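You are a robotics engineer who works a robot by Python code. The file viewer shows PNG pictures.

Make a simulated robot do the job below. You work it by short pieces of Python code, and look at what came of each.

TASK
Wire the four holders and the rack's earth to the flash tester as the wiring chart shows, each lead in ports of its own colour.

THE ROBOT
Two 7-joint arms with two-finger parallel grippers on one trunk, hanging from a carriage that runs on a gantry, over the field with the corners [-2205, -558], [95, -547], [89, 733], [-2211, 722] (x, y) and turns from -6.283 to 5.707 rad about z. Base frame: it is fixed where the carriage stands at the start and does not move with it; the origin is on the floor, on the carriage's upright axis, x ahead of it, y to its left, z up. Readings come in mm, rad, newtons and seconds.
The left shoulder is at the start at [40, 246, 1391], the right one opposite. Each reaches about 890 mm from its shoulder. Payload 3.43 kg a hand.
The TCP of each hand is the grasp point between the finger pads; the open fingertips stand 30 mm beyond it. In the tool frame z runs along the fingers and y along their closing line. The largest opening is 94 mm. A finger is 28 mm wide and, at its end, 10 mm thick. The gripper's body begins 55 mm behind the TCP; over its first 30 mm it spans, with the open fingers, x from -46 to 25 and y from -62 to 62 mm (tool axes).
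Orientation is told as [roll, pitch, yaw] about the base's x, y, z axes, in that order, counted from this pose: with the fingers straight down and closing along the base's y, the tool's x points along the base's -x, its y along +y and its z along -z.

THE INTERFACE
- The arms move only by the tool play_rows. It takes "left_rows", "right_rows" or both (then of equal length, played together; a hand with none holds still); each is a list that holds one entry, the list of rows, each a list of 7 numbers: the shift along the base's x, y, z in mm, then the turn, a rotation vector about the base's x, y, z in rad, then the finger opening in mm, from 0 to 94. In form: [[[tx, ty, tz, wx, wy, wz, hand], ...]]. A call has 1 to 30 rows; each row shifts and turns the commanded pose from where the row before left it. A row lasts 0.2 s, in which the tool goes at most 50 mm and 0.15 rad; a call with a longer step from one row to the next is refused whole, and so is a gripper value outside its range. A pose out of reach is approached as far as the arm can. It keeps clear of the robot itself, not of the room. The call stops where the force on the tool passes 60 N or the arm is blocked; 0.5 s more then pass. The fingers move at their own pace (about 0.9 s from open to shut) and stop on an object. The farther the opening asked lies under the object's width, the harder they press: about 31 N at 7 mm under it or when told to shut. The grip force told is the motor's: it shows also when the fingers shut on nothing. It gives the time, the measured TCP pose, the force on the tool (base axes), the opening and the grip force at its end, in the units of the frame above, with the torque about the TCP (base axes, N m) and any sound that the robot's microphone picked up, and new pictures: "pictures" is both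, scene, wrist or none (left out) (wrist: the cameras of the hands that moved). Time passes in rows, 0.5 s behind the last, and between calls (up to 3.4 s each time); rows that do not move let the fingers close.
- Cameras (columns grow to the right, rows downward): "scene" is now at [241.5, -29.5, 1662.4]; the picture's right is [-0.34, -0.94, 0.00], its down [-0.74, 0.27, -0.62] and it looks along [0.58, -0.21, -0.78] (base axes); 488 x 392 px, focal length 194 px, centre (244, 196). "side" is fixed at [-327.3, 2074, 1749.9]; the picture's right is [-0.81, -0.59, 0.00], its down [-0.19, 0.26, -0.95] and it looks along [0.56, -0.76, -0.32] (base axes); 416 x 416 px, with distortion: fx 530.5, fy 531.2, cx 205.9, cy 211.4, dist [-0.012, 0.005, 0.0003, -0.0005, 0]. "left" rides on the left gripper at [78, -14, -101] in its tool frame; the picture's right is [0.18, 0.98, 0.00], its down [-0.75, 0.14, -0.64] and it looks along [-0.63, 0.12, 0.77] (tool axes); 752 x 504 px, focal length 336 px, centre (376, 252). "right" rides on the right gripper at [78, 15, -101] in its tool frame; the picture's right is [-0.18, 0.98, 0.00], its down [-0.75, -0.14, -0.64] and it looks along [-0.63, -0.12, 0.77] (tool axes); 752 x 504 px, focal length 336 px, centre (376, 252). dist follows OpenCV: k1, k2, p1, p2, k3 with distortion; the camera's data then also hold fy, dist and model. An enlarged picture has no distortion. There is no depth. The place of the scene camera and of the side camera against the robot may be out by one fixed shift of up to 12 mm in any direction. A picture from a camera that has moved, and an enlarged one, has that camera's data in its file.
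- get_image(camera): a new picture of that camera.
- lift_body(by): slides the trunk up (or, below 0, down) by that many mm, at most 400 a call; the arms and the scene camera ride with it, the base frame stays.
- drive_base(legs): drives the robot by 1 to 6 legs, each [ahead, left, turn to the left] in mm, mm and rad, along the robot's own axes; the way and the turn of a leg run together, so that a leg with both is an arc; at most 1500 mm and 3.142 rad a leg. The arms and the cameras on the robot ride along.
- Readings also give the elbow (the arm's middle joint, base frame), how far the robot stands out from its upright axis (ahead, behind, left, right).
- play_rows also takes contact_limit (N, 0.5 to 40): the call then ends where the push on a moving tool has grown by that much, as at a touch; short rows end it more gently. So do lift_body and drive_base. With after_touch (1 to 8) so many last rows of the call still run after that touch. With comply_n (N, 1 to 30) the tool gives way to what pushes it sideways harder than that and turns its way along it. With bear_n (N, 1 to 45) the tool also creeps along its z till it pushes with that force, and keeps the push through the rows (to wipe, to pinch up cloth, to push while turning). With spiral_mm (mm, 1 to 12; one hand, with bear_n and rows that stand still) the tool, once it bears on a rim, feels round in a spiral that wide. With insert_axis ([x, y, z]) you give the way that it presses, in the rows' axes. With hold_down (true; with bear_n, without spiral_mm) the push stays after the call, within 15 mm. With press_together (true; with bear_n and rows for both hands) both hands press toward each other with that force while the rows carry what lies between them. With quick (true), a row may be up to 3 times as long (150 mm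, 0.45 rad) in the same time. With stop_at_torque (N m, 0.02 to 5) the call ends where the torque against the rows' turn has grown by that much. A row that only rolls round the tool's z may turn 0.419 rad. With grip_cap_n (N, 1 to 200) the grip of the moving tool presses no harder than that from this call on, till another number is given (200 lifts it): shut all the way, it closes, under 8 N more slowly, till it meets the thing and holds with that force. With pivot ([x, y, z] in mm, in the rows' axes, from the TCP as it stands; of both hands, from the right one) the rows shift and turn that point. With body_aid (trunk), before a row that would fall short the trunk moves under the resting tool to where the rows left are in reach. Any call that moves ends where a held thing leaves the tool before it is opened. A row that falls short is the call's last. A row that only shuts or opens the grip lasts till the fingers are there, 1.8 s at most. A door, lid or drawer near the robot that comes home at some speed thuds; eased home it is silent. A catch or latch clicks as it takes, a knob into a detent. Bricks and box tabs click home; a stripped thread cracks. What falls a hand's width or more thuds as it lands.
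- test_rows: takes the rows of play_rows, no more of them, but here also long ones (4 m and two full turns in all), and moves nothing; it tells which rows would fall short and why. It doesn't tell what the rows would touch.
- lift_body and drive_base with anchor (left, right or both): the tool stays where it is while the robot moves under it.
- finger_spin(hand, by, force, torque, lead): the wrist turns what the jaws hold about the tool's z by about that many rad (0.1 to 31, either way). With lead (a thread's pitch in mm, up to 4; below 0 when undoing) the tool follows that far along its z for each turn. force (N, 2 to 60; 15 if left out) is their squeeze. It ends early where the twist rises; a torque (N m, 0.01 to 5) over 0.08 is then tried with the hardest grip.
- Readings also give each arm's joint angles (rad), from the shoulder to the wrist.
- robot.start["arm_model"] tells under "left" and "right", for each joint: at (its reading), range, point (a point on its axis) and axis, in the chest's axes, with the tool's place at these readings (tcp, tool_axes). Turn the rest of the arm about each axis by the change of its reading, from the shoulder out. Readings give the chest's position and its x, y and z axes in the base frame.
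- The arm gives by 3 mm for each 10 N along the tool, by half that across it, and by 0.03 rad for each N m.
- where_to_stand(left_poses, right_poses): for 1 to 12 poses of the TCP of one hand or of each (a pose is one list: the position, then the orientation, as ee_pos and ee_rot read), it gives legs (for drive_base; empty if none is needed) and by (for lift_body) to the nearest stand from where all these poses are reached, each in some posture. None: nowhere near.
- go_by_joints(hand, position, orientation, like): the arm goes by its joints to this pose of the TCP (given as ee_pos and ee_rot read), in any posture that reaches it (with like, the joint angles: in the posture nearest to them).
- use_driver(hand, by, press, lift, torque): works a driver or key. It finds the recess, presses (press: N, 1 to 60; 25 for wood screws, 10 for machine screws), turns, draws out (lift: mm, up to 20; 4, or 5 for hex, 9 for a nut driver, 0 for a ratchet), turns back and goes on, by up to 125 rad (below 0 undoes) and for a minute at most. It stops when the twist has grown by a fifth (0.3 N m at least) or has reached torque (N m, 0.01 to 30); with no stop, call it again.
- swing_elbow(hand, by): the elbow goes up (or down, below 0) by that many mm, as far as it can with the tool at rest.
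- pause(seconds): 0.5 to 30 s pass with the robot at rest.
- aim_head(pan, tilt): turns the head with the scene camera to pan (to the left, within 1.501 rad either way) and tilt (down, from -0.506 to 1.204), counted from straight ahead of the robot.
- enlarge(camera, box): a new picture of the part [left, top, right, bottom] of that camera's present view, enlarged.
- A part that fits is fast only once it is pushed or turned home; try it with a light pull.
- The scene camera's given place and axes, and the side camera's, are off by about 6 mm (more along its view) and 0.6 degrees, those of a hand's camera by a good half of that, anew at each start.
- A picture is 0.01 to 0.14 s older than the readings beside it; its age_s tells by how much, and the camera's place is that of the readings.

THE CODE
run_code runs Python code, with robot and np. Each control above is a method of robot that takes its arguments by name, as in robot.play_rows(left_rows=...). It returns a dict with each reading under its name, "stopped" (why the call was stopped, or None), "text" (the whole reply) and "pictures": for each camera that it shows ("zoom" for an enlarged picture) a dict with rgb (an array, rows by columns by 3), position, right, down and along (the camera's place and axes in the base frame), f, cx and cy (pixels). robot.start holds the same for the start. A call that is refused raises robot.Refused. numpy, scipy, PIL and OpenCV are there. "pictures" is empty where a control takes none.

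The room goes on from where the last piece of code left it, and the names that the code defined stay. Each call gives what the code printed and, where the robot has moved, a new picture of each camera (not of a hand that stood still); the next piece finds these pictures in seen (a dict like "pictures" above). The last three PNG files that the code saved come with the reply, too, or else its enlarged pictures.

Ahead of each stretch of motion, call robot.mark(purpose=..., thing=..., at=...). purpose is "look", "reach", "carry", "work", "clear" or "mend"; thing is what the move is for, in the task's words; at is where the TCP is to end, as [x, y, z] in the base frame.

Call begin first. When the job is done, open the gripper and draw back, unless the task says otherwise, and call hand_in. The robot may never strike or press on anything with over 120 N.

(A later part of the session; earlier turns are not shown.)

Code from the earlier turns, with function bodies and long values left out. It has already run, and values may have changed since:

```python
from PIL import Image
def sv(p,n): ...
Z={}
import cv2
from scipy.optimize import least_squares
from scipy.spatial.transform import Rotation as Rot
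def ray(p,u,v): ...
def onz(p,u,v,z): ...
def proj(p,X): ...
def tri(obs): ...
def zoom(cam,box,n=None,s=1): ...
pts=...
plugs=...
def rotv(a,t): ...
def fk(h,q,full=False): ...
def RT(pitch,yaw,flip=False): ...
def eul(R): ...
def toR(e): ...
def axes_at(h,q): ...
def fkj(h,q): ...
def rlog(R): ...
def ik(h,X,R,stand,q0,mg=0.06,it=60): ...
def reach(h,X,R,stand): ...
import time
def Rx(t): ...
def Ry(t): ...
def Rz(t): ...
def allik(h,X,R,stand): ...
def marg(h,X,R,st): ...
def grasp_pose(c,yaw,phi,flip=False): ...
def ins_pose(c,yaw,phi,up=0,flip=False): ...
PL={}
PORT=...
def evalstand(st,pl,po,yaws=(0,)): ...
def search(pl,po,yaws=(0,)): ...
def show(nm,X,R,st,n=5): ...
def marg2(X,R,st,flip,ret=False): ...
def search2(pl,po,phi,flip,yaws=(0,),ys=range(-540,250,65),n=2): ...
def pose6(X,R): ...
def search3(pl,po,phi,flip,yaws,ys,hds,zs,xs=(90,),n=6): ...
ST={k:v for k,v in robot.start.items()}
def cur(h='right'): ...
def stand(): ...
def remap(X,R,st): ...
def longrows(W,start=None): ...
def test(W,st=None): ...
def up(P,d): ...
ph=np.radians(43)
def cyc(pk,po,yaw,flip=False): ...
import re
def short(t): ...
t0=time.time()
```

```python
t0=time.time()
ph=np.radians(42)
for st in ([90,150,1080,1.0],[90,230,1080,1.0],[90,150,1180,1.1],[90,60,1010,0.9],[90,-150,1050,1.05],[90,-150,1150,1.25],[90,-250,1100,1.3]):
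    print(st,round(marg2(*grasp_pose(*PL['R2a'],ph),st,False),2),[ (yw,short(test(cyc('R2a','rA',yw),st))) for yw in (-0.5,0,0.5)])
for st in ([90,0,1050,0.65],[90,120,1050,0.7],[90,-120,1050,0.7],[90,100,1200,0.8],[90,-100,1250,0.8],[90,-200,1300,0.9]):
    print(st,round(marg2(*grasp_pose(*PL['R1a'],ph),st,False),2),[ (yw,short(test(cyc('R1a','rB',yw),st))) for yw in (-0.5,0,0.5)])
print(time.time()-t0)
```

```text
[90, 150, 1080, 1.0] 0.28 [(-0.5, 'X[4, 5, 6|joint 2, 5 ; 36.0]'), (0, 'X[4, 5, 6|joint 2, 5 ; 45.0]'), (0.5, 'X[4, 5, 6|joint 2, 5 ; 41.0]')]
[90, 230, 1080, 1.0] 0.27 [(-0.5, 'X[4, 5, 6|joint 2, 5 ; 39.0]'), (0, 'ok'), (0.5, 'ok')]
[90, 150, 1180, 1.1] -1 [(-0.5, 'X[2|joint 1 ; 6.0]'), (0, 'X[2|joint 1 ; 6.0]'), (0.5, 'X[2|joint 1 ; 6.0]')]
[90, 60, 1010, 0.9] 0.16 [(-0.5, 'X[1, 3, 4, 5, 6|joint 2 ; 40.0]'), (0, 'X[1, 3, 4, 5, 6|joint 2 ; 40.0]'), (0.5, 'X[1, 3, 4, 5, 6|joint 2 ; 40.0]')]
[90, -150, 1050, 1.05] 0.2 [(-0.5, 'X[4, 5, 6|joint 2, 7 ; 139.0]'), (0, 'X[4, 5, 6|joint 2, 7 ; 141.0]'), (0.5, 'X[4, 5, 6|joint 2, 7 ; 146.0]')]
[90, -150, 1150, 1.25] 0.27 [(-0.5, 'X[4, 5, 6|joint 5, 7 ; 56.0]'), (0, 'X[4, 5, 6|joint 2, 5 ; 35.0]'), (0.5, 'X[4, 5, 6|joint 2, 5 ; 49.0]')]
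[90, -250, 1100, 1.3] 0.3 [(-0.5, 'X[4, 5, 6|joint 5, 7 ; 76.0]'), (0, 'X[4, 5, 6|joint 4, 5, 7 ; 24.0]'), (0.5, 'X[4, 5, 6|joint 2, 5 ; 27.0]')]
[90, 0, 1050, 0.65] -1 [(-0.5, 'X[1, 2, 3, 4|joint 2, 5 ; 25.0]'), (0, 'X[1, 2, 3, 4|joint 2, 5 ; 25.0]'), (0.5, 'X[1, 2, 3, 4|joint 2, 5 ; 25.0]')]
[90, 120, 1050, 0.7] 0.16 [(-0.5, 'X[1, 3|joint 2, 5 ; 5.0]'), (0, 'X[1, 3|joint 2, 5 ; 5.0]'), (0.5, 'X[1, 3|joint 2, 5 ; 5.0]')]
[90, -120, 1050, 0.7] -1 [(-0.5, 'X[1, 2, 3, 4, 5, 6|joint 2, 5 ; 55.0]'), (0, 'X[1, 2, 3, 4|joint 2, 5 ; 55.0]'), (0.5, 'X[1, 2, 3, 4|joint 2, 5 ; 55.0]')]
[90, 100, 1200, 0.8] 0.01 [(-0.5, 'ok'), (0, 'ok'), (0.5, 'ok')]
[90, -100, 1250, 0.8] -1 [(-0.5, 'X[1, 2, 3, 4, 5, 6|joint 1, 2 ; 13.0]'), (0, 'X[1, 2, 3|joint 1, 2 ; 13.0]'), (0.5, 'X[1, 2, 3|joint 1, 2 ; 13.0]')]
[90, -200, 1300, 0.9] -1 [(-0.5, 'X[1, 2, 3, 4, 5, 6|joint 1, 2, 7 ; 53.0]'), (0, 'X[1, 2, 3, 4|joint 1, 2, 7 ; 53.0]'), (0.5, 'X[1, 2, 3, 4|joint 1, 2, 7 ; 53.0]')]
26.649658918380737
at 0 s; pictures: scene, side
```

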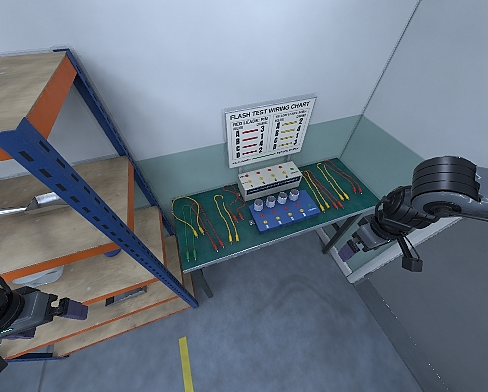

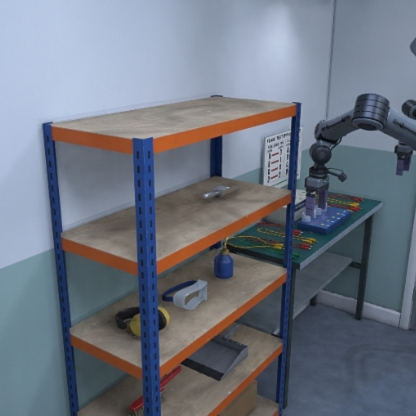

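```python
t0=time.time()
ph=np.radians(43)
for st in ([90,230,1080,1.0],[90,260,1110,1.05],[90,220,1120,1.1],[90,280,1080,1.0],[90,200,1100,1.0]):
    pre=[(np.array([600,40,st[2]-150.]),RT(0.3,0.1))]
    print(st,short(test(pre+cyc('R2b','r3',0)+cyc('R2a','rA',0),st)),short(test(pre+cyc('R1b','r1',0)+cyc('R1a','rB',0),st)),short(test(pre+cyc('Y2b','y1',0)+cyc('Y2a','yC',0),st)))
    for k in ['R2b','R1a']:
        m,q,E=marg2(*grasp_pose(*PL[k],ph),st,False,True);print('   ',k,round(m,2),None if q is None else np.round(q,2).tolist(),E)
    for k in ['r3','rA']:
        m,q,E=marg2(*ins_pose(PORT[k],0,ph),st,False,True);print('   ',k,round(m,2),None if q is None else np.round(q,2).tolist(),E)
print(time.time()-t0)
```

```text
[90, 230, 1080, 1.0] X[5, 6, 7, 8|the arm is stretched; 130.0] X[11, 12, 13|joint 2, 5 ; 152.0] X[11, 12, 13|joint 2, 5 ; 136.0]
    R2b 0.17 [-0.98, 1.78, -1.0, 0.61, 0.37, 1.71, 2.81] [ 627.5  -11.8 1091.1]
    R1a 0.4 [-0.36, 2.16, -0.89, 1.62, -0.98, 1.07, 2.1] [ 608.9   37.2 1231. ]
    r3 -1 None None
    rA 0.14 [0.61, 2.42, -2.4, 1.69, 0.75, 0.1, 2.24] [ 435.7 -129.9 1264.8]
[90, 260, 1110, 1.05] X[3, 5, 6, 7, 8|joint 1 ; 29.0] X[11, 12, 13|joint 2, 5 ; 164.0] X[11, 12, 13|joint 2, 3 ; 8.0]
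    R2b -1 None None
    R1a 0.48 [-0.34, 2.08, -1.07, 1.57, -0.85, 1.05, 2.1] [ 621.6   71.9 1239.5]
    r3 -1 None None
    rA 0.04 [0.86, 2.46, -2.53, 1.52, 0.67, 0.2, 2.18] [ 416.5 -121.5 1254.2]
[90, 220, 1120, 1.1] X[5, 6, 7, 8|joint 3 ; 123.0] X[11, 12, 13|joint 2, 5 ; 191.0] X[11, 12, 13|joint 2, 3 ; 45.0]
    R2b -1 None None
    R1a 0.52 [-0.2, 2.05, -1.1, 1.6, -0.93, 1.0, 2.13] [ 625.6   37.2 1244.4]
    r3 -1 None None
    rA 0.02 [0.89, 2.54, -2.51, 1.64, 0.61, 0.15, 2.1] [ 409.8 -149.8 1270.5]
[90, 280, 1080, 1.0] X[3, 5, 6, 7, 8|joint 1 ; 31.0] X[11, 12, 13|joint 2, 5 ; 134.0] ok
    R2b -1 None None
    R1a 0.42 [-0.36, 2.14, -1.02, 1.56, -0.94, 1.09, 2.0] [ 609.9   80.  1224.2]
    r3 -1 None None
    rA 0.09 [0.81, 2.47, -2.42, 1.51, 0.64, 0.26, 2.2] [ 401.7 -108.8 1238.2]
[90, 200, 1100, 1.0] X[5, 6, 7, 8|the arm is stretched; 45.0] X[11, 12, 13|joint 2, 5 ; 147.0] X[11, 12, 13|joint 2, 5 ; 146.0]
    R2b 0.1 [-1.05, 1.85, -0.92, 0.73, 0.31, 1.63, 2.8] [ 636.5  -19.3 1118.9]
    R1a 0.43 [-0.42, 2.14, -0.79, 1.64, -0.95, 1.05, 2.2] [ 615.9   12.3 1240.1]
    r3 -1 None None
    rA 0.18 [0.56, 2.38, -2.38, 1.78, 0.77, 0.0, 2.22] [ 452.2 -152.8 1283.5]
29.2922842502594
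at 0 s; pictures: scene, side
```

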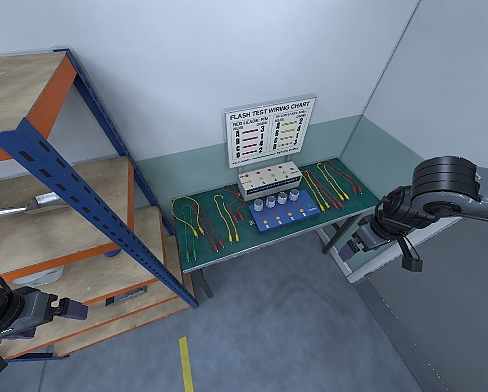

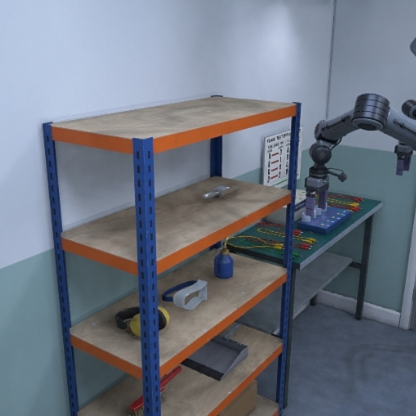

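```python
t0=time.time()
ph=np.radians(43)
def mixtest(L):
    return short(test([remap(X,R,st) for (X,R),st in L]))
G=[90,-30,1130,1.17]
pre=(np.array([600,-20,990.]),RT(0.3,0.1))
for pk,pk2,pt,pr in (('R2b','R2a','r3','rA'),('R1b','R1a','r1','rB')):
  for K in ([-80,-30,1130,1.17],[-150,-30,1130,1.17],[90,-30,1330,1.17],[90,-30,1420,1.17],[-60,-100,1130,0.95]):
    a=cyc(pk,pt,0);b=cyc(pk2,pr,0)
    print(pk,K,mixtest([(p,G) for p in [pre]+a+b[:3]]+[(p,K) for p in b[3:]]),round(marg2(*b[4],K,False),2))
print(time.time()-t0)
```

```text
R2b [-80, -30, 1130, 1.17] ok 0.34
R2b [-150, -30, 1130, 1.17] ok 0.4
R2b [90, -30, 1330, 1.17] ok -1
R2b [90, -30, 1420, 1.17] ok -1
R2b [-60, -100, 1130, 0.95] ok 0.49
R1b [-80, -30, 1130, 1.17] ok 0.39
R1b [-150, -30, 1130, 1.17] ok 0.42
R1b [90, -30, 1330, 1.17] X[11, 12, 13|joint 2, 3 ; 4.0] -1
R1b [90, -30, 1420, 1.17] ok -1
R1b [-60, -100, 1130, 0.95] ok 0.39
8.365211486816406
at 0 s; pictures: scene, side
```

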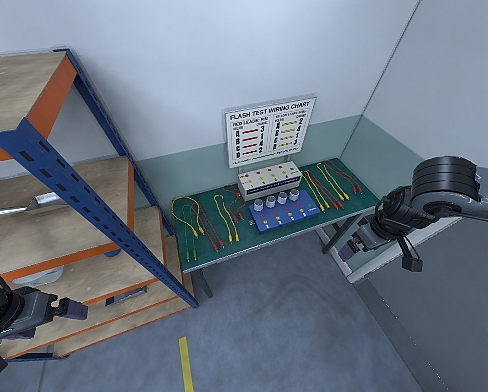

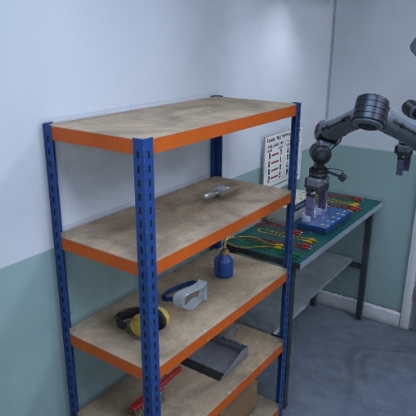

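```python
from scipy.interpolate import CubicSpline, PchipInterpolator
from scipy.spatial.transform import RotationSpline, Slerp
zoom('scene',[232,160,308,200],'t0');zoom('scene',[245,190,320,232],'k0')
LOG=[]
def upd(r):
    for k,v in r.items():
        if k not in('pictures','text'): ST[k]=v
    LOG.append(r['text'])
    return r
def rep(r=None):
    X,R=cur()
    print('t',ST['clock'],'pos',X,'rot',np.round(ST['right_ee_rot'],3).tolist(),'F',ST['right_contact_force'],'w',ST['right_gripper_width'],ST['right_gripper_force'],'stop',ST['stopped'])
    print('   q',ST['right_joint angles'],'elb',ST['right_elbow'],'base',ST['robot x, y, heading'],ST['chest position'])
    if r is not None:
        ex={k:v for k,v in r.items() if k not in robot.start and 'torque' not in k}
        if ex: print('   ',ex)
def mkpath(W,rad=40,vmax=42,wmax=0.135,start=None,ease=True):
    """W: list of (X,R); corners rounded; returns poses per row"""
    W=[start or cur()]+list(W)
    Xs=np.array([w[0] for w in W],float);Rs=Rot.from_matrix([w[1] for w in W])
    cost=np.array([max(np.linalg.norm(Xs[i+1]-Xs[i])/vmax,(Rs[i+1]*Rs[i].inv()).magnitude()/wmax,1e-3) for i in range(len(W)-1)])
    s=np.r_[0,np.cumsum(cost)];N=600;u=np.linspace(0,s[-1],N)
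    X=np.stack([np.interp(u,s,Xs[:,k]) for k in range(3)],1);Q=Slerp(s,Rs)(u).as_quat()
    for i in range(1,N):
        if Q[i]@Q[i-1]<0: Q[i]*=-1
    D=np.c_[X,Q];hw=rad/vmax/s[-1]*N;out=D.copy()
    for i in range(N):
        h=int(min(hw,i,N-1-i))
        if h>0: out[i]=D[i-h:i+h+1].mean(0)
    X=out[:,:3];Rr=Rot.from_quat(out[:,3:])
    c=np.r_[0,np.cumsum(np.maximum(np.linalg.norm(np.diff(X,axis=0),axis=1)/vmax,(Rr[1:]*Rr[:-1].inv()).magnitude()/wmax)+1e-9)]
    n=max(1,int(np.ceil(c[-1]+(1.0 if ease and c[-1]>1 else 0))))
    wt=np.ones(n)
    if ease and n>2: wt[0]=0.55;wt[-1]=0.45
    cc=np.cumsum(wt)/wt.sum()*c[-1];cc[-1]=c[-1]
    Xo=np.stack([np.interp(cc,c,X[:,k]) for k in range(3)],1);Ro=Slerp(c,Rr)(cc).as_matrix()
    return list(zip(Xo,Ro))
def torows(P,grip,start=None):
    X,R=start or cur();rows=[]
    g=np.broadcast_to(np.array(grip,float),(len(P),))
    for (X2,R2),gi in zip(P,g):
        rows.append([float(v) for v in np.r_[X2-X,Rot.from_matrix(R2@R.T).as_rotvec(),gi]]);X,R=X2,R2
    return rows
def move(W,grip,chk=True,kw={},**k):
    P=mkpath(W,**k);rows=torows(P,grip)
    assert len(rows)<=30,len(rows)
    if chk:
        t=robot.test_rows(right_rows=[rows])['text']
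        if 'fall short' in t and 'no row' not in t.lower(): print('NOT MOVED:',t);raise RuntimeError('short')
    r=upd(robot.play_rows(right_rows=[rows],**kw));rep(r);return r
def leg_to(x,y,hd=None):
    x0,y0,h0=ST['robot x, y, heading'];th=0 if hd is None else hd-h0
    d=Rz(-h0)[:2,:2]@[x-x0,y-y0]
    if abs(th)>1e-3:
        V=np.array([[np.sin(th),-(1-np.cos(th))],[1-np.cos(th),np.sin(th)]])/th;d=np.linalg.solve(V,d)
    return [float(d[0]),float(d[1]),float(th)]
def drive(x,y,hd=None,**kw):
    r=upd(robot.drive_base(legs=[leg_to(x,y,hd)],**kw));rep(r);return r
def mark(p,thing,at): robot.mark(purpose=p,thing=thing,at=[float(v) for v in at])
G=[88,-30,1130,1.17]
pre=(np.array([660,-140,985.]),RT(0.6,0.13))
print(robot.test_rows(right_rows=[torows(mkpath([remap(*pre,G)]),40)])['text'])
mark('reach','red lead',pre[0])
r=move([remap(*pre,G)],36)
print(r['text'])
```

```text
every row is in reach
t 2.5 pos [ 122.  -568.1 1247.9] rot [0.0, 0.593, -1.04] F [-0.1, 0.0, 0.5] w 35.6 0.1 stop None
   q [0.218, 2.381, -0.937, 1.887, -1.276, 1.061, 2.293] elb [9.0, -497.8, 1618.5] base [-1.4, 0.0, -0.001] [1.0, -0.4, 1392.0]
    {"right joints allow a turn about the tool's z of": [0.698, -5.411]}
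clock: 2.5
left_ee_pos: [428.7, 348.4, 1160.0]
left_ee_rot: [0.0, -0.001, 0.0]
left_contact_force: [0.2, -0.9, 0.7]
left_wrist_torque: [0.03, -0.01, -0.02]
left_gripper_width: 94.1
left_gripper_force: 0.2
left_joint angles: [-0.754, 2.218, 0.597, 2.04, -1.126, 0.288, 2.522]
left_elbow: [210.6, 505.8, 1534.8]
right_ee_pos: [122.0, -568.1, 1247.9]
right_ee_rot: [0.0, 0.593, -1.04]
right_contact_force: [-0.1, 0.0, 0.5]
right_wrist_torque: [0.0, 0.01, 0.01]
right_gripper_width: 35.6
right_gripper_force: 0.1
right_joint angles: [0.218, 2.381, -0.937, 1.887, -1.276, 1.061, 2.293]
right_elbow: [9.0, -497.8, 1618.5]
right joints allow a turn about the tool's z of: [0.698, -5.411]
trunk travel left (down, up): [-544.0, 237.0]
robot x, y, heading: [-1.4, 0.0, -0.001]
stands out: [482.0, 94.0, 590.0, 720.0]
chest position: [1.0, -0.4, 1392.0]
chest axes: [[1.0, 0.0, 0.0001], [0.0, 1.0, 0.0], [-0.0001, 0.0, 1.0]]
head pan, tilt: [-0.347, 0.901]
at 2 s; pictures: scene, right, side, t0.png, k0.png
```

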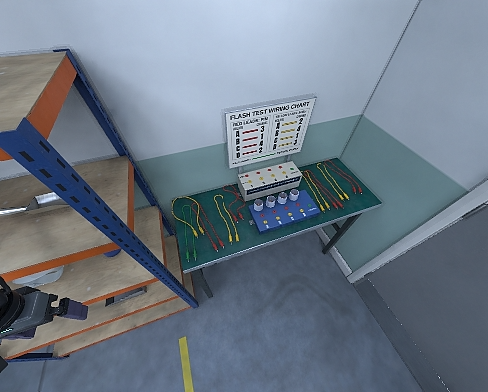

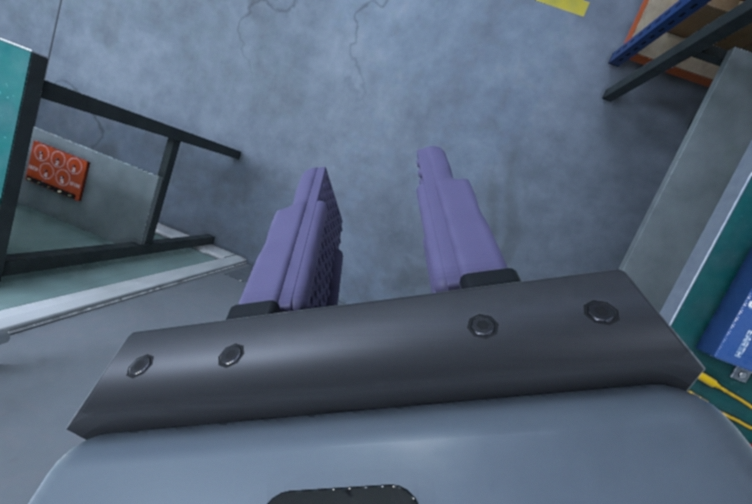

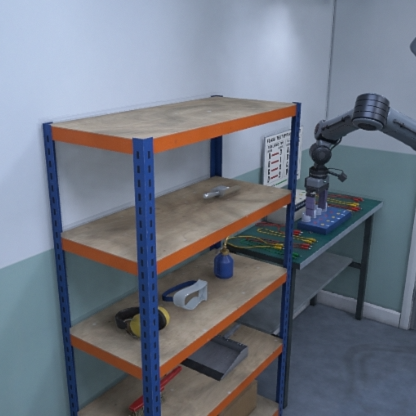

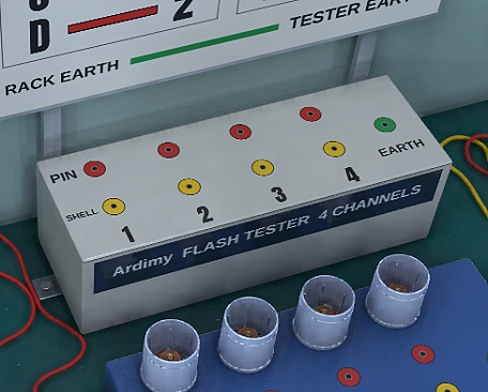

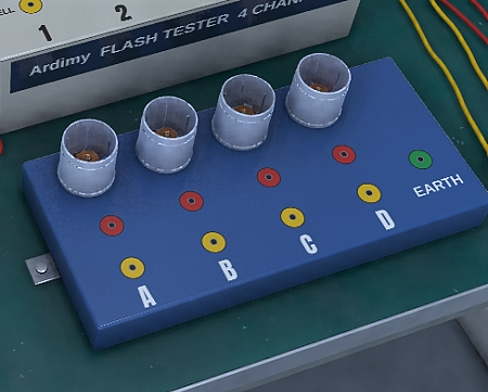

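```python
mark('reach','red lead',pre[0])
r=drive(G[0],G[1],G[3])
if r['stopped'] is None:
    Z['hi']=robot.get_image(camera='right')['pictures']['right'];sv(Z['hi'],'hi.png');ST_hi=dict(ST)
    r=upd(robot.lift_body(by=G[2]-ST['chest position'][2]));rep(r)
    r=upd(robot.aim_head(pan=-1.5,tilt=0.8));rep(r)
```

```text
t 5.9 pos [ 660.9 -135.7 1247.7] rot [0.0, 0.592, 0.137] F [0.7, 0.1, -0.2] w 35.6 0.1 stop None
   q [0.22, 2.381, -0.937, 1.887, -1.276, 1.061, 2.293] elb [553.4, -211.4, 1618.0] base [90.7, -29.7, 1.171] [89.4, -29.6, 1390.6]
t 9.7 pos [ 661.5 -136.5  988.2] rot [0.0, 0.592, 0.137] F [-0.7, 0.5, 0.3] w 35.6 0.0 stop None
   q [0.223, 2.375, -0.939, 1.888, -1.274, 1.056, 2.299] elb [551.0, -214.7, 1356.9] base [90.8, -29.7, 1.171] [89.7, -30.2, 1134.8]
t 11.4 pos [ 661.5 -136.5  987.9] rot [0.0, 0.592, 0.137] F [1.0, 0.2, -0.9] w 35.6 0.1 stop None
   q [0.225, 2.375, -0.941, 1.888, -1.274, 1.056, 2.299] elb [551.0, -214.7, 1356.9] base [90.8, -29.7, 1.171] [89.7, -30.2, 1134.8]
at 11 s; pictures: scene, right, left, side, hi.png
```

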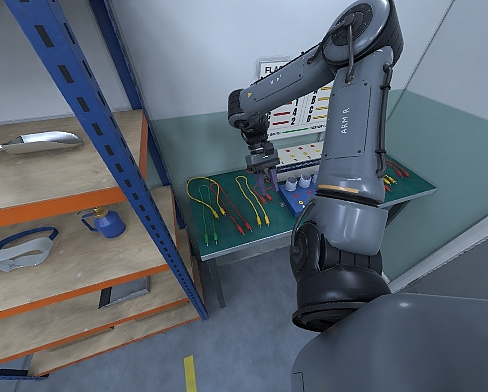

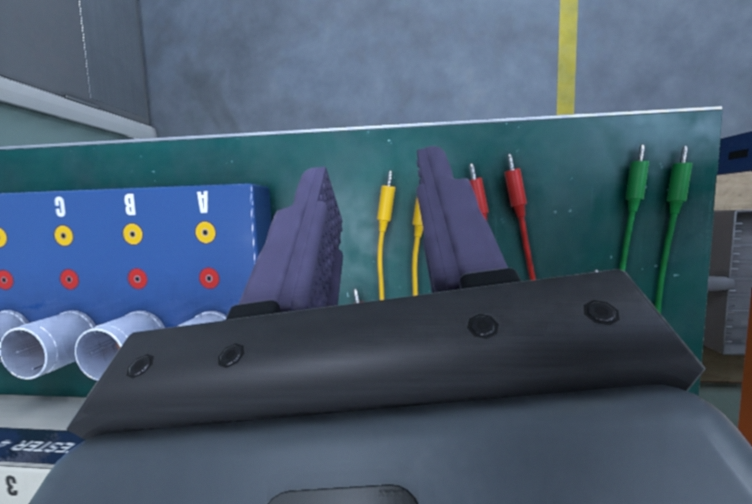

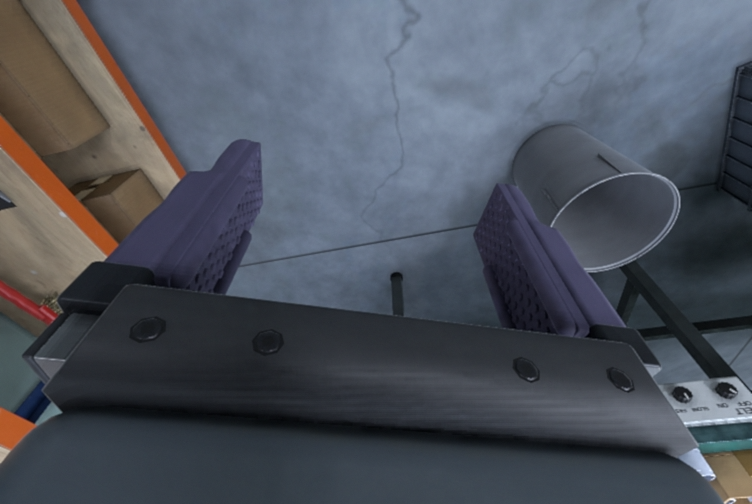

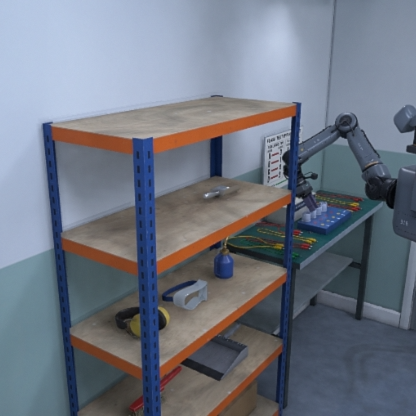

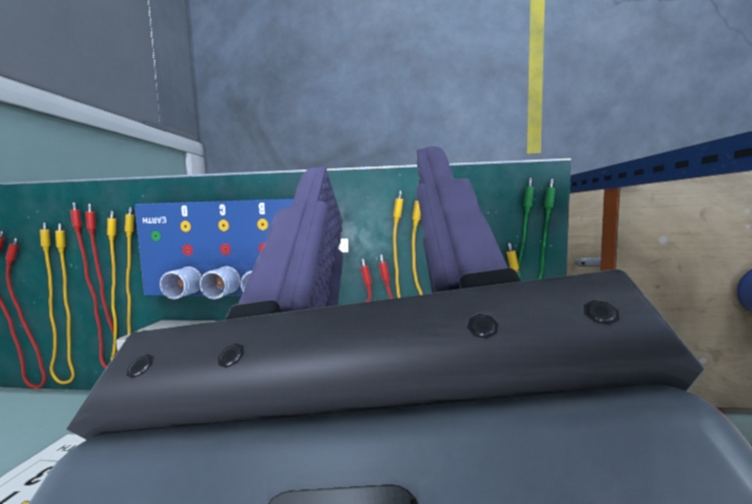

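```python
VIEW={}
def hz(n,box,s=1):
    p=zoom('right',box,n,s);VIEW[n]=cur();return p
VIEW['r0']=(np.array(robot.start['right_ee_pos']),toR(robot.start['right_ee_rot']))
VIEW['hi']=(np.array(ST_hi['right_ee_pos']),toR(ST_hi['right_ee_rot']))
hz('p1',[0,170,270,320])
hz('f1',[280,130,480,264])
hz('g1',[440,130,720,290])
for n in ['r0','hi','p1']:
    X,R=VIEW[n];p=Z[n];print(np.round(R.T@(p['position']-X),2).tolist(),np.round(R.T@p['right'],4).tolist(),np.round(R.T@p['along'],4).tolist(),p['f'],p['cx'],p['cy'])
```

```text
[77.49, 14.38, -100.75] [-0.1855, 0.9826, 0.0005] [-0.6318, -0.1197, 0.7658] 1124.1 254.0 183.5
[76.92, 13.75, -100.96] [-0.184, 0.9829, 0.0005] [-0.6306, -0.1184, 0.7671] 336.3 376.0 252.0
[77.2, 15.69, -101.13] [-0.1858, 0.9826, -0.001] [-0.6296, -0.1183, 0.7678] 936.7 1047.2 271.5
at 11 s; pictures: p1.png, f1.png, g1.png
```

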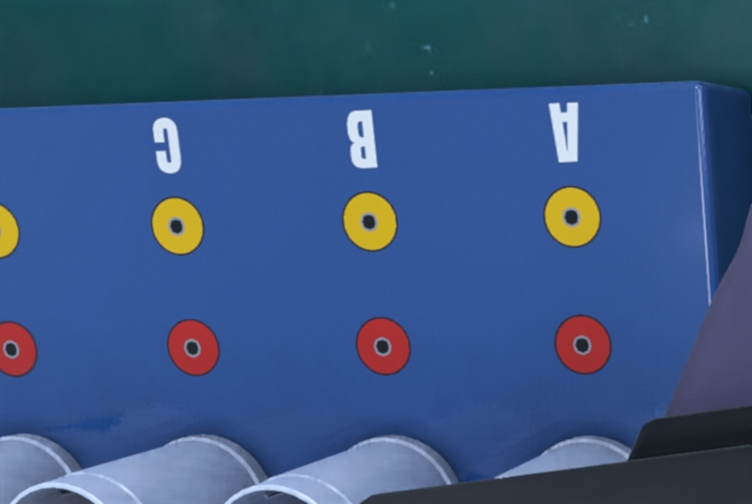

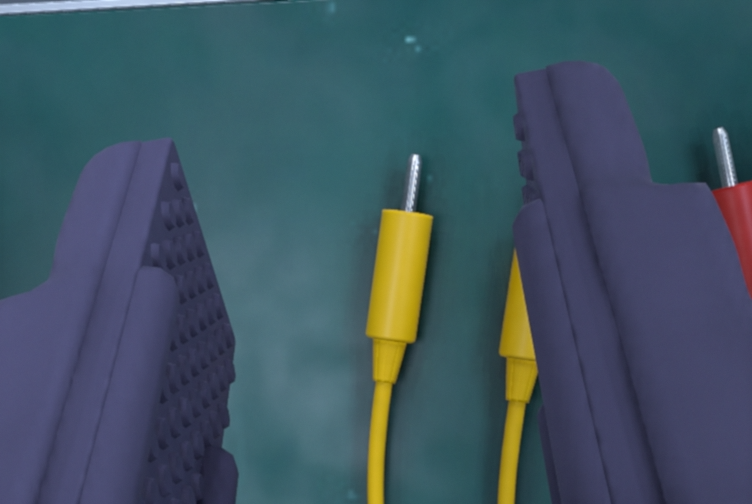

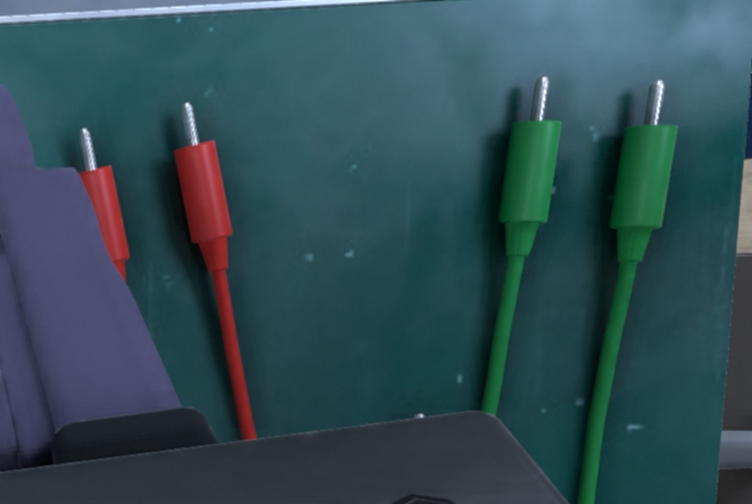

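```python
def cmask(rgb,col):
    r,g,b=[rgb[...,i].astype(float) for i in range(3)]
    if col=='r': return (r>1.5*g)&(r>1.35*b)&(r>70)
    if col=='y': return (r>1.6*b)&(g>1.4*b)&(r>90)&(g>0.62*r)
    return (g>1.6*r)&(g>1.25*b)&(g>65)
def portc(p,u,v,col):
    m=cmask(p['rgb'],col).astype(np.uint8)
    cs,_=cv2.findContours(m,cv2.RETR_EXTERNAL,cv2.CHAIN_APPROX_NONE)
    cs=[c for c in cs if len(c)>=12]
    c=min(cs,key=lambda c:np.linalg.norm(c[:,0].mean(0)-[u,v]))
    M=cv2.moments(cv2.convexHull(c));return np.array([M['m10']/M['m00']+0.5,M['m01']/M['m00']+0.5])
OBS=[] # view, point name, u, v, sigma px
for k,(a,b,c) in pts.items(): OBS.append(('r0',k,*portc(Z['r0'],*a,k[0])))
for k,a in dict(yA=(571,217),yB=(369,221),yC=(177,226),rA=(582,344),rB=(383,346),rC=(193,347)).items(): OBS.append(('p1',k,*portc(Z['p1'],*a,k[0])))
for k,a in dict(yC=(223,225),yD=(185,226),rC=(225,249),rD=(187,249),rB=(263,249)).items(): OBS.append(('hi',k,*portc(Z['hi'],*a,k[0])))
for o in OBS: print(o[0],o[1],round(o[2],1),round(o[3],1))
CAM0=np.array([77.2,14.6,-100.95]);CR0=np.array([[-0.185,0.9827,0],[0,0,0],[-0.6307,-0.1188,0.7669]]);CR0[2]/=np.linalg.norm(CR0[2]);CR0[0]-=CR0[2]*(CR0[0]@CR0[2]);CR0[0]/=np.linalg.norm(CR0[0]);CR0[1]=np.cross(CR0[2],CR0[0])
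def camR(p):
    M=np.array([p['right'],p['down'],p['along']],float).T;U,_,V=np.linalg.svd(M);return U@V
def corr(p,he):
    C=camR(p);T=C@CR0 # tool axes in base
    C2=T@Rot.from_rotvec(he[3:6]/1000).as_matrix()@CR0.T
    q=dict(p);q.update(position=np.array(p['position'])+T@he[:3],right=C2[:,0],down=C2[:,1],along=C2[:,2]);return q
def rackpts(x):
    o=x[:3];Rk=Rz(x[3]/1000);D={}
    for i,k in enumerate('ABCD'):
        D['r'+k]=o+Rk@[0,-x[4]*i,0];D['y'+k]=o+Rk@[-x[5],-x[4]*i,0]
    D['gE']=o+Rk@[-x[6],-x[7],0];return D
def res(x):
    he=x[:6];D=rackpts(x[6:14]);r=[]
    for n,k,u,v in OBS:
        p=corr(Z[n],he);d=np.linalg.norm(D[k]-p['position'])
        r+=list((proj(p,D[k])-[u,v])*d/p['f']/0.4)
    return np.r_[r,he[:3]/2.5,he[3:]/4]
s=least_squares(res,np.r_[np.zeros(6),715,-297,827,0,70,40,24,266]);print(np.round(s.x,2).tolist());print(np.round(np.sqrt(np.diag(np.linalg.inv(s.jac.T@s.jac))),2).tolist());print(s.fun*0.4)
HE=s.x[:6]
# fingertip check
p=Z['f1'];
for he in (np.zeros(6),HE):
    q=corr(p,he);T=camR(p)@CR0;X=p['position']-T@CAM0
    print([proj(q,X+T@[a,b,30]) for a,b in ((14,-17.8),(-14,-17.8),(14,17.8))])
```

```text
r0 yA 601.0 207.6
r0 yB 464.9 227.1
r0 yC 332.8 246.3
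r0 yD 204.7 264.5
r0 rA 600.9 263.8
r0 rB 470.5 281.8
r0 rC 343.9 299.2
r0 rD 220.9 316.0
r0 gE 109.7 298.7
p1 yA 572.4 216.9
p1 yB 369.9 221.5
p1 yC 177.5 226.0
p1 rA 583.0 344.6
p1 rB 383.4 346.1
p1 rC 193.4 347.6
hi yC 223.5 225.3
hi yD 185.5 226.4
hi rC 225.4 249.2
hi rD 187.6 249.9
hi rB 261.5 247.1
[-3.06, 1.26, 4.72, -9.77, -1.7, 6.69, 701.36, -295.07, 836.97, -0.8, 67.26, 39.51, 25.48, 257.15]
[1.39, 2.47, 2.08, 2.15, 0.85, 2.38, 2.24, 2.65, 1.31, 3.49, 0.21, 0.2, 0.64, 0.89]
[-0.6 -0.1 -0.1  0.   0.3  0.1  0.3  0.4 -0.7 -0.3 -0.2 -0.2  0.   0.1  0.1  0.4 -0.   0.  -0.3 -0.1 -0.   0.1 -0.1  0.4 -0.3 -0.4 -0.1 -0.2 -0.1  0.  -0.4
 -0.2 -0.4 -0.5 -0.6 -0.6 -0.4 -0.6  3.9  1.9 -0.5  0.2  0.8 -1.  -0.2  0.7]
[array([184.3, 179.7]), array([244.1, 375.1]), array([495.2, 125.6])]
[array([153.5, 179.3]), array([220.3, 381.2]), array([475.5, 119.6])]
at 11 s; pictures: none, as the robot has not moved
```

```python
OBS=[o for o in OBS if not(o[0]=='hi' and o[1]=='rB')]
s=least_squares(res,s.x);print(np.round(s.x,2).tolist());print(np.round(np.sqrt(np.diag(np.linalg.inv(s.jac.T@s.jac))),2).tolist());print(s.fun*0.4)
zoom('scene',[195,185,285,255],'sc1',2)
Image.fromarray(Z['hi']['rgb'][150:310,340:580]).resize((1200,800),Image.BICUBIC).save('hic.png')
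Z['l0']=robot.start['pictures']['left']
Image.fromarray(Z['l0']['rgb'][120:280,0:240]).resize((1200,800),Image.BICUBIC).save('l0c.png')
```

```text
[-7.17, 1.24, 3.22, -3.29, -0.04, 4.69, 706.65, -295.95, 835.59, 3.96, 67.87, 39.93, 25.17, 259.25]
[1.43, 2.47, 2.08, 2.3, 0.94, 2.41, 2.28, 2.65, 1.31, 3.7, 0.22, 0.21, 0.64, 0.92]
[-0.  -0.   0.   0.   0.1 -0.1 -0.   0.1 -0.1  0.   0.1  0.   0.   0.1 -0.1  0.2  0.   0.  -0.1 -0.1  0.1  0.1  0.1  0.2 -0.1 -0.2  0.1 -0.   0.1  0.1  0.1
  0.  -0.1 -0.3 -0.1 -0.  -0.1 -0.1 -1.1  0.2  0.5 -0.3 -0.   0.5]
at 11 s; pictures: sc1.png, hic.png, l0c.png
```

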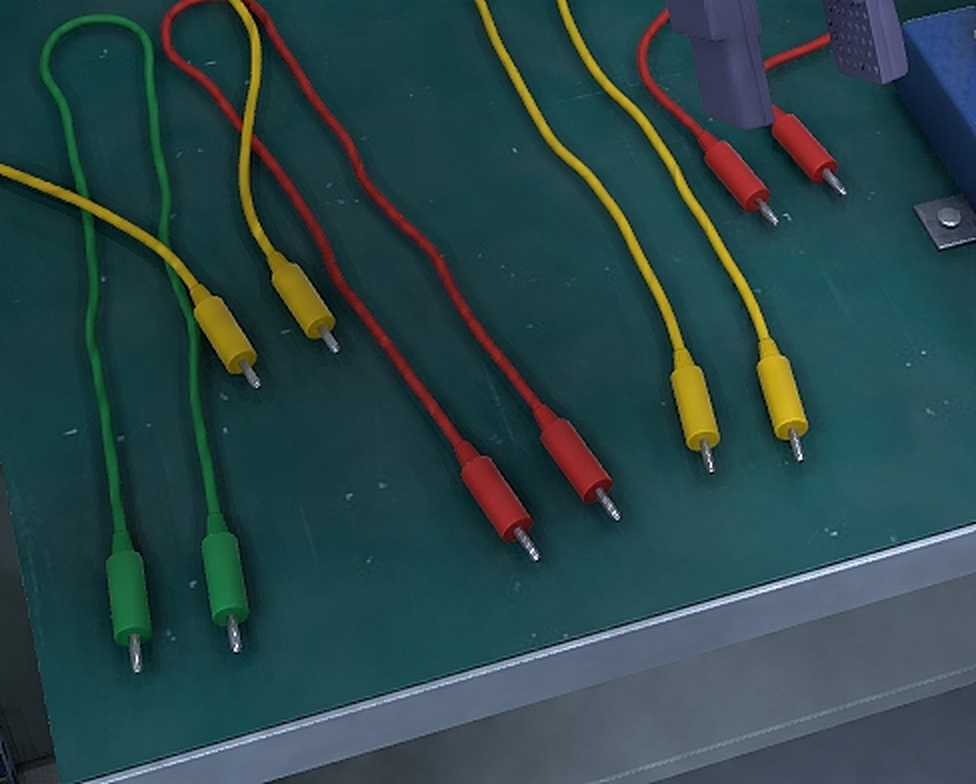

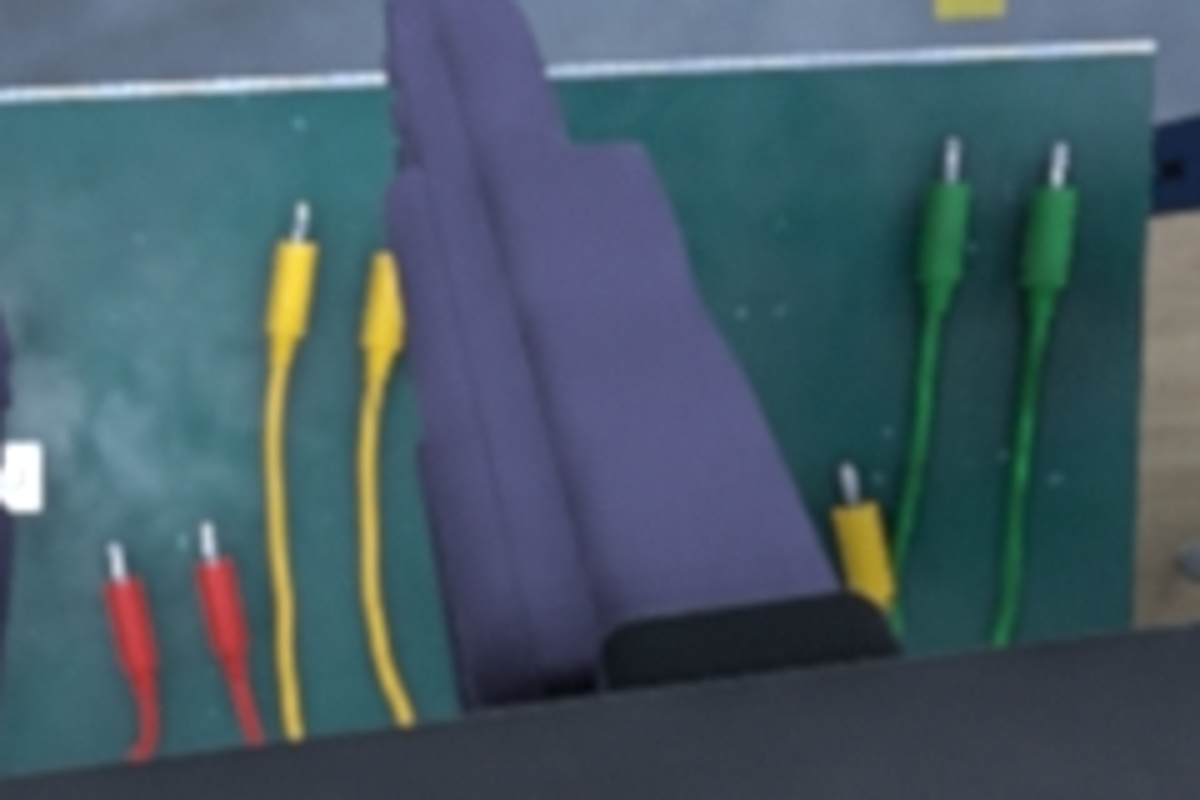

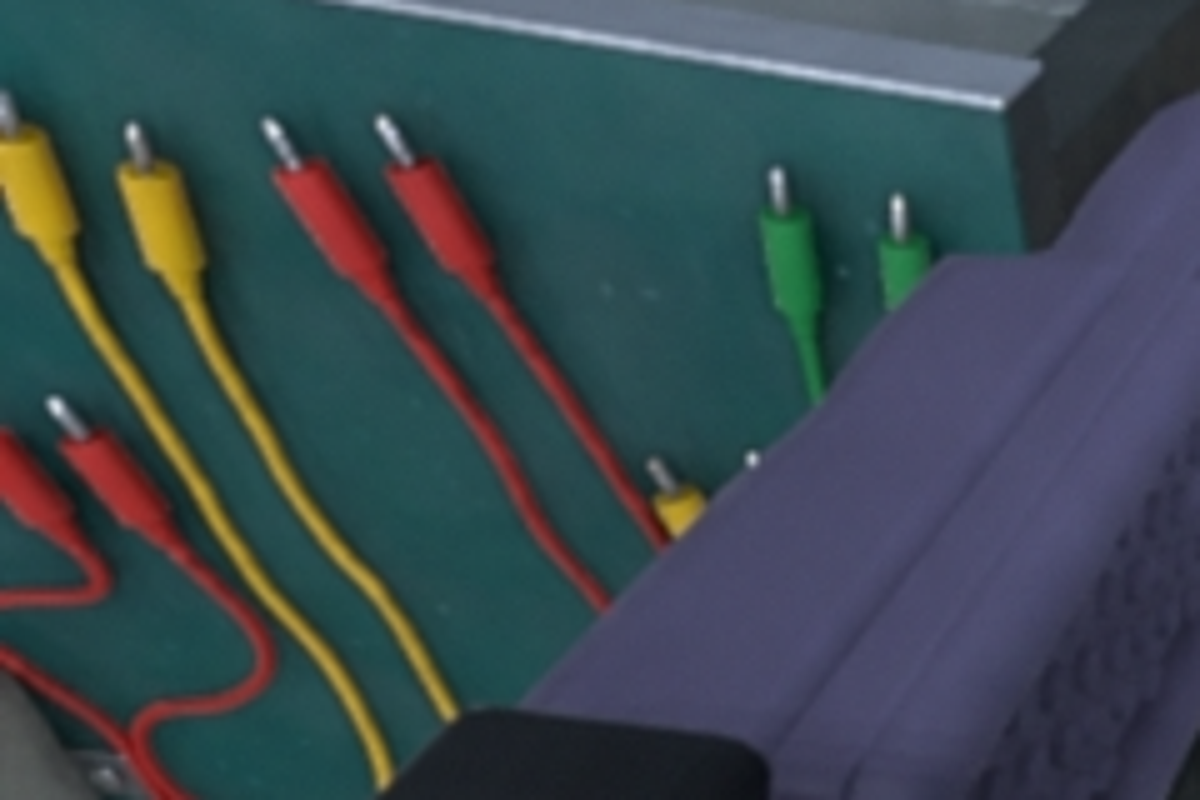

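```python
def blobs(n,D):
    for k,a in D.items(): OBS.append((n,k,*portc(Z[n],*a,k[0])))
blobs('k0',dict(yA=(132,267),yB=(213,242),yC=(292,217),yD=(369,194),rA=(111,225),rB=(191,201),rC=(268,177),rD=(343,154),gE=(420,159)))
blobs('t0',dict(r1=(95,169),r2=(168,150),r3=(240,131),r4=(310,114),y1=(114,206),y2=(189,186),y3=(262,167),y4=(334,149),gT=(385,124)))
for k,(u,v) in dict(tG1a=(1060,142),tG1b=(953,138),tY2b=(303,202),tR2b=(114,542),tR2a=(207,522),tY1a=(848,463)).items(): OBS.append(('hi',k,340+u/5,150+v/5))
for k,(u,v) in dict(tG1a=(659,80),tG1b=(544,76),tR1a=(187,102),tR1b=(84,127)).items(): OBS.append(('g1',k,u,v))
OBS.append(('f1','tY2b',415.5,154))
for k,(u,v) in dict(tG1a=(137,672),tG1b=(236,654),tY1a=(258,388),tY1b=(337,353),tR1a=(537,560),tR1b=(618,521),tY2a=(711,472),tY2b=(800,461),tR2a=(776,224),tR2b=(844,195)).items(): OBS.append(('sc1',k,u/2,v/2))
for k,(n,a,b) in plugs.items():
    if n=='L': OBS.append(('L','t'+k,a[0]/2,a[1]/2))
CAMOF={n:'h' for n in ['r0','hi','p1','f1','g1']};CAMOF.update({n:'s' for n in ['k0','t0','sc1','L']})
FING=[('f1',[14,-17.8-1,30],171,139),('f1',[-14,-17.8-1,30],235,345),('f1',[14,17.8+1,30],515,76)]
def corrs(p,se):
    C=camR(p);C2=C@Rot.from_rotvec(se[3:6]/1000).as_matrix()
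    q=dict(p);q.update(position=np.array(p['position'])+C@se[:3]+se[6:9],right=C2[:,0],down=C2[:,1],along=C2[:,2]);return q
def testerpts(x):
    o=x[:3];Rk=Rz(x[3]/1000);D={}
    for i,k in enumerate('1234'):
        D['r'+k]=o+Rk@[0,-x[4]*i,0];D['y'+k]=o+Rk@[-x[5],-x[4]*i,0]
    D['gT']=o+Rk@[-x[6],-x[7],0];return D
EXTRA=[] # functions of (he,D,zp) giving residuals
def BA(verbose=True):
    global HE,SE,PORT,ZP,TIP,XB
    tn=sorted({o[1] for o in OBS if o[1][0]=='t'})
    vn=sorted({o[0] for o in OBS});vi={n:i for i,n in enumerate(vn)}
    x0=np.r_[XB,np.concatenate([TIP[k][:2] if k in TIP else onz(Z[[o for o in OBS if o[1]==k][0][0]],*[o for o in OBS if o[1]==k][0][2:4],808)[:2] for k in tn])]
    def un(x):
        D=rackpts(x[15:23]);D.update(testerpts(x[23:31]))
        for i,k in enumerate(tn): D[k]=np.r_[x[32+2*i:34+2*i],x[31]]
        return x[:6],x[6:15],D
    def f(x):
        he,se,D=un(x);r=[];P={n:(corr(Z[n],he) if CAMOF[n]=='h' else corrs(Z[n],se)) for n in vn}
        for n,k,u,v in OBS:
            p=P[n];d=np.linalg.norm(D[k]-p['position']);sg=np.hypot(0.3+(0.3 if k[0]=='t' else 0),0.4*d/p['f'])
            r+=list((proj(p,D[k])-[u,v])*d/p['f']/sg)
        for n,t,u,v in FING:
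            p=Z[n];T=camR(p)@CR0;X=p['position']-T@CAM0;r+=list((proj(corr(p,he),X+T@t)-[u,v])*150/p['f']/1.0)
        for g in EXTRA: r+=list(g(he,D,x[31]))
        return np.r_[r,he[:3]/4,he[3:]/5,se[:3]/6,se[3:6]/8,se[6:]/6,(x[19]-x[27])/0.5,(x[18]-x[26])/10]
    s=least_squares(f,x0,loss='soft_l1');HE,SE,D=un(s.x);XB=s.x[:32];ZP=s.x[31]
    PORT={k:v for k,v in D.items() if k[0]!='t'};TIP={k:v for k,v in D.items() if k[0]=='t'}
    if verbose:
        sd=np.sqrt(np.diag(np.linalg.inv(s.jac.T@s.jac)))
        for nm,a,b in (('hand',0,6),('scene',6,15),('rack',15,23),('tester',23,31),('zplug',31,32)): print(nm,np.round(s.x[a:b],1).tolist(),'+-',np.round(sd[a:b],1).tolist())
        rr=s.fun[:2*len(OBS)].reshape(-1,2)
        print('rms',{n:round(float(np.sqrt(np.mean([rr[i]**2 for i,o in enumerate(OBS) if o[0]==n]))),2) for n in vn},'rest',s.fun[2*len(OBS):-17])
    return s
TIP={};XB=np.r_[-7,1,3,0,0,0,np.zeros(9),707,-296,835,0,68,40,25,259,940,-297,895,0,68,47,36,259,808]
s=BA();print(TIP)
```

```text
hand [-7.0, -1.8, 4.1, -2.1, -1.7, 3.0] +- [0.9, 0.6, 1.6, 2.0, 1.2, 2.5]
scene [2.0, -3.0, 2.9, -7.5, -1.8, -13.1, 0.3, -1.4, 3.0] +- [4.6, 5.1, 4.5, 2.8, 2.2, 2.7, 4.8, 4.6, 4.7]
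rack [707.3, -298.7, 835.1, 6.0, 67.9, 40.0, 25.0, 259.6] +- [0.7, 0.7, 1.5, 3.6, 0.1, 0.2, 0.4, 0.5]
tester [936.3, -296.9, 898.2, 5.6, 67.9, 45.8, 33.9, 259.7] +- [5.6, 2.5, 6.3, 4.4, 0.5, 0.6, 0.8, 2.1]
zplug [806.9] +- [1.7]
rms {'L': 0.31, 'f1': 0.08, 'g1': 0.36, 'hi': 0.55, 'k0': 0.21, 'p1': 0.3, 'r0': 0.14, 'sc1': 0.26, 't0': 0.2} rest [-0.3 -0.2 -0.1  0.2  0.1 -0.3]
{'tG1a': array([606.5,  95.4, 806.9]), 'tG1b': array([603.8,  63.5, 806.9]), 'tR1a': array([607.7, -40.3, 806.9]), 'tR1b': array([614.1, -71.7, 806.9]), 'tR2a': array([ 722.9, -175. ,  806.9]), 'tR2b': array([ 729.2, -206.2,  806.9]), 'tY1a': array([705.9,  33.3, 806.9]), 'tY1b': array([713.2,   2.4, 806.9]), 'tY2a': array([ 623. , -109.2,  806.9]), 'tY2b': array([ 617.8, -140.7,  806.9])}
at 11 s; pictures: none, as the robot has not moved
```

```python
ZT=800.3;PHI=np.radians(44)
def gpose(tip,yaw,phi=None,back=39,clear=1.0,side=0):
    R=RT(PHI if phi is None else phi,yaw)
    K=np.r_[np.array(tip[:2])+back*np.array([np.cos(yaw),np.sin(yaw)]),ZT+clear]+side*R[:,1]
    return K-30*R[:,2]+14*R[:,0],R
g=gpose(TIP['tR2b'],0.145)
print(g[0],test([up(g,45),g]))
mark('reach','red lead',g[0])
r=move([up(g,45)],25)
hz('h1',[270,130,490,300]);CAMOF['h1']='h'
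```

```text
[ 778.4 -199.   832.6] every row is in reach
t 13.2 pos [ 778.5 -197.2  876.8] rot [0.004, 0.769, 0.152] F [0.6, -0.9, -0.4] w 24.8 0.0 stop None
   q [-0.785, 2.107, -0.803, 1.171, -0.925, 1.497, 2.026] elb [659.2, -89.7, 1221.3] base [90.8, -29.7, 1.171] [90.6, -29.7, 1128.9]
    {"right joints allow a turn about the tool's z of": [1.571, -6.283]}
at 13 s; pictures: scene, right, side, h1.png
```

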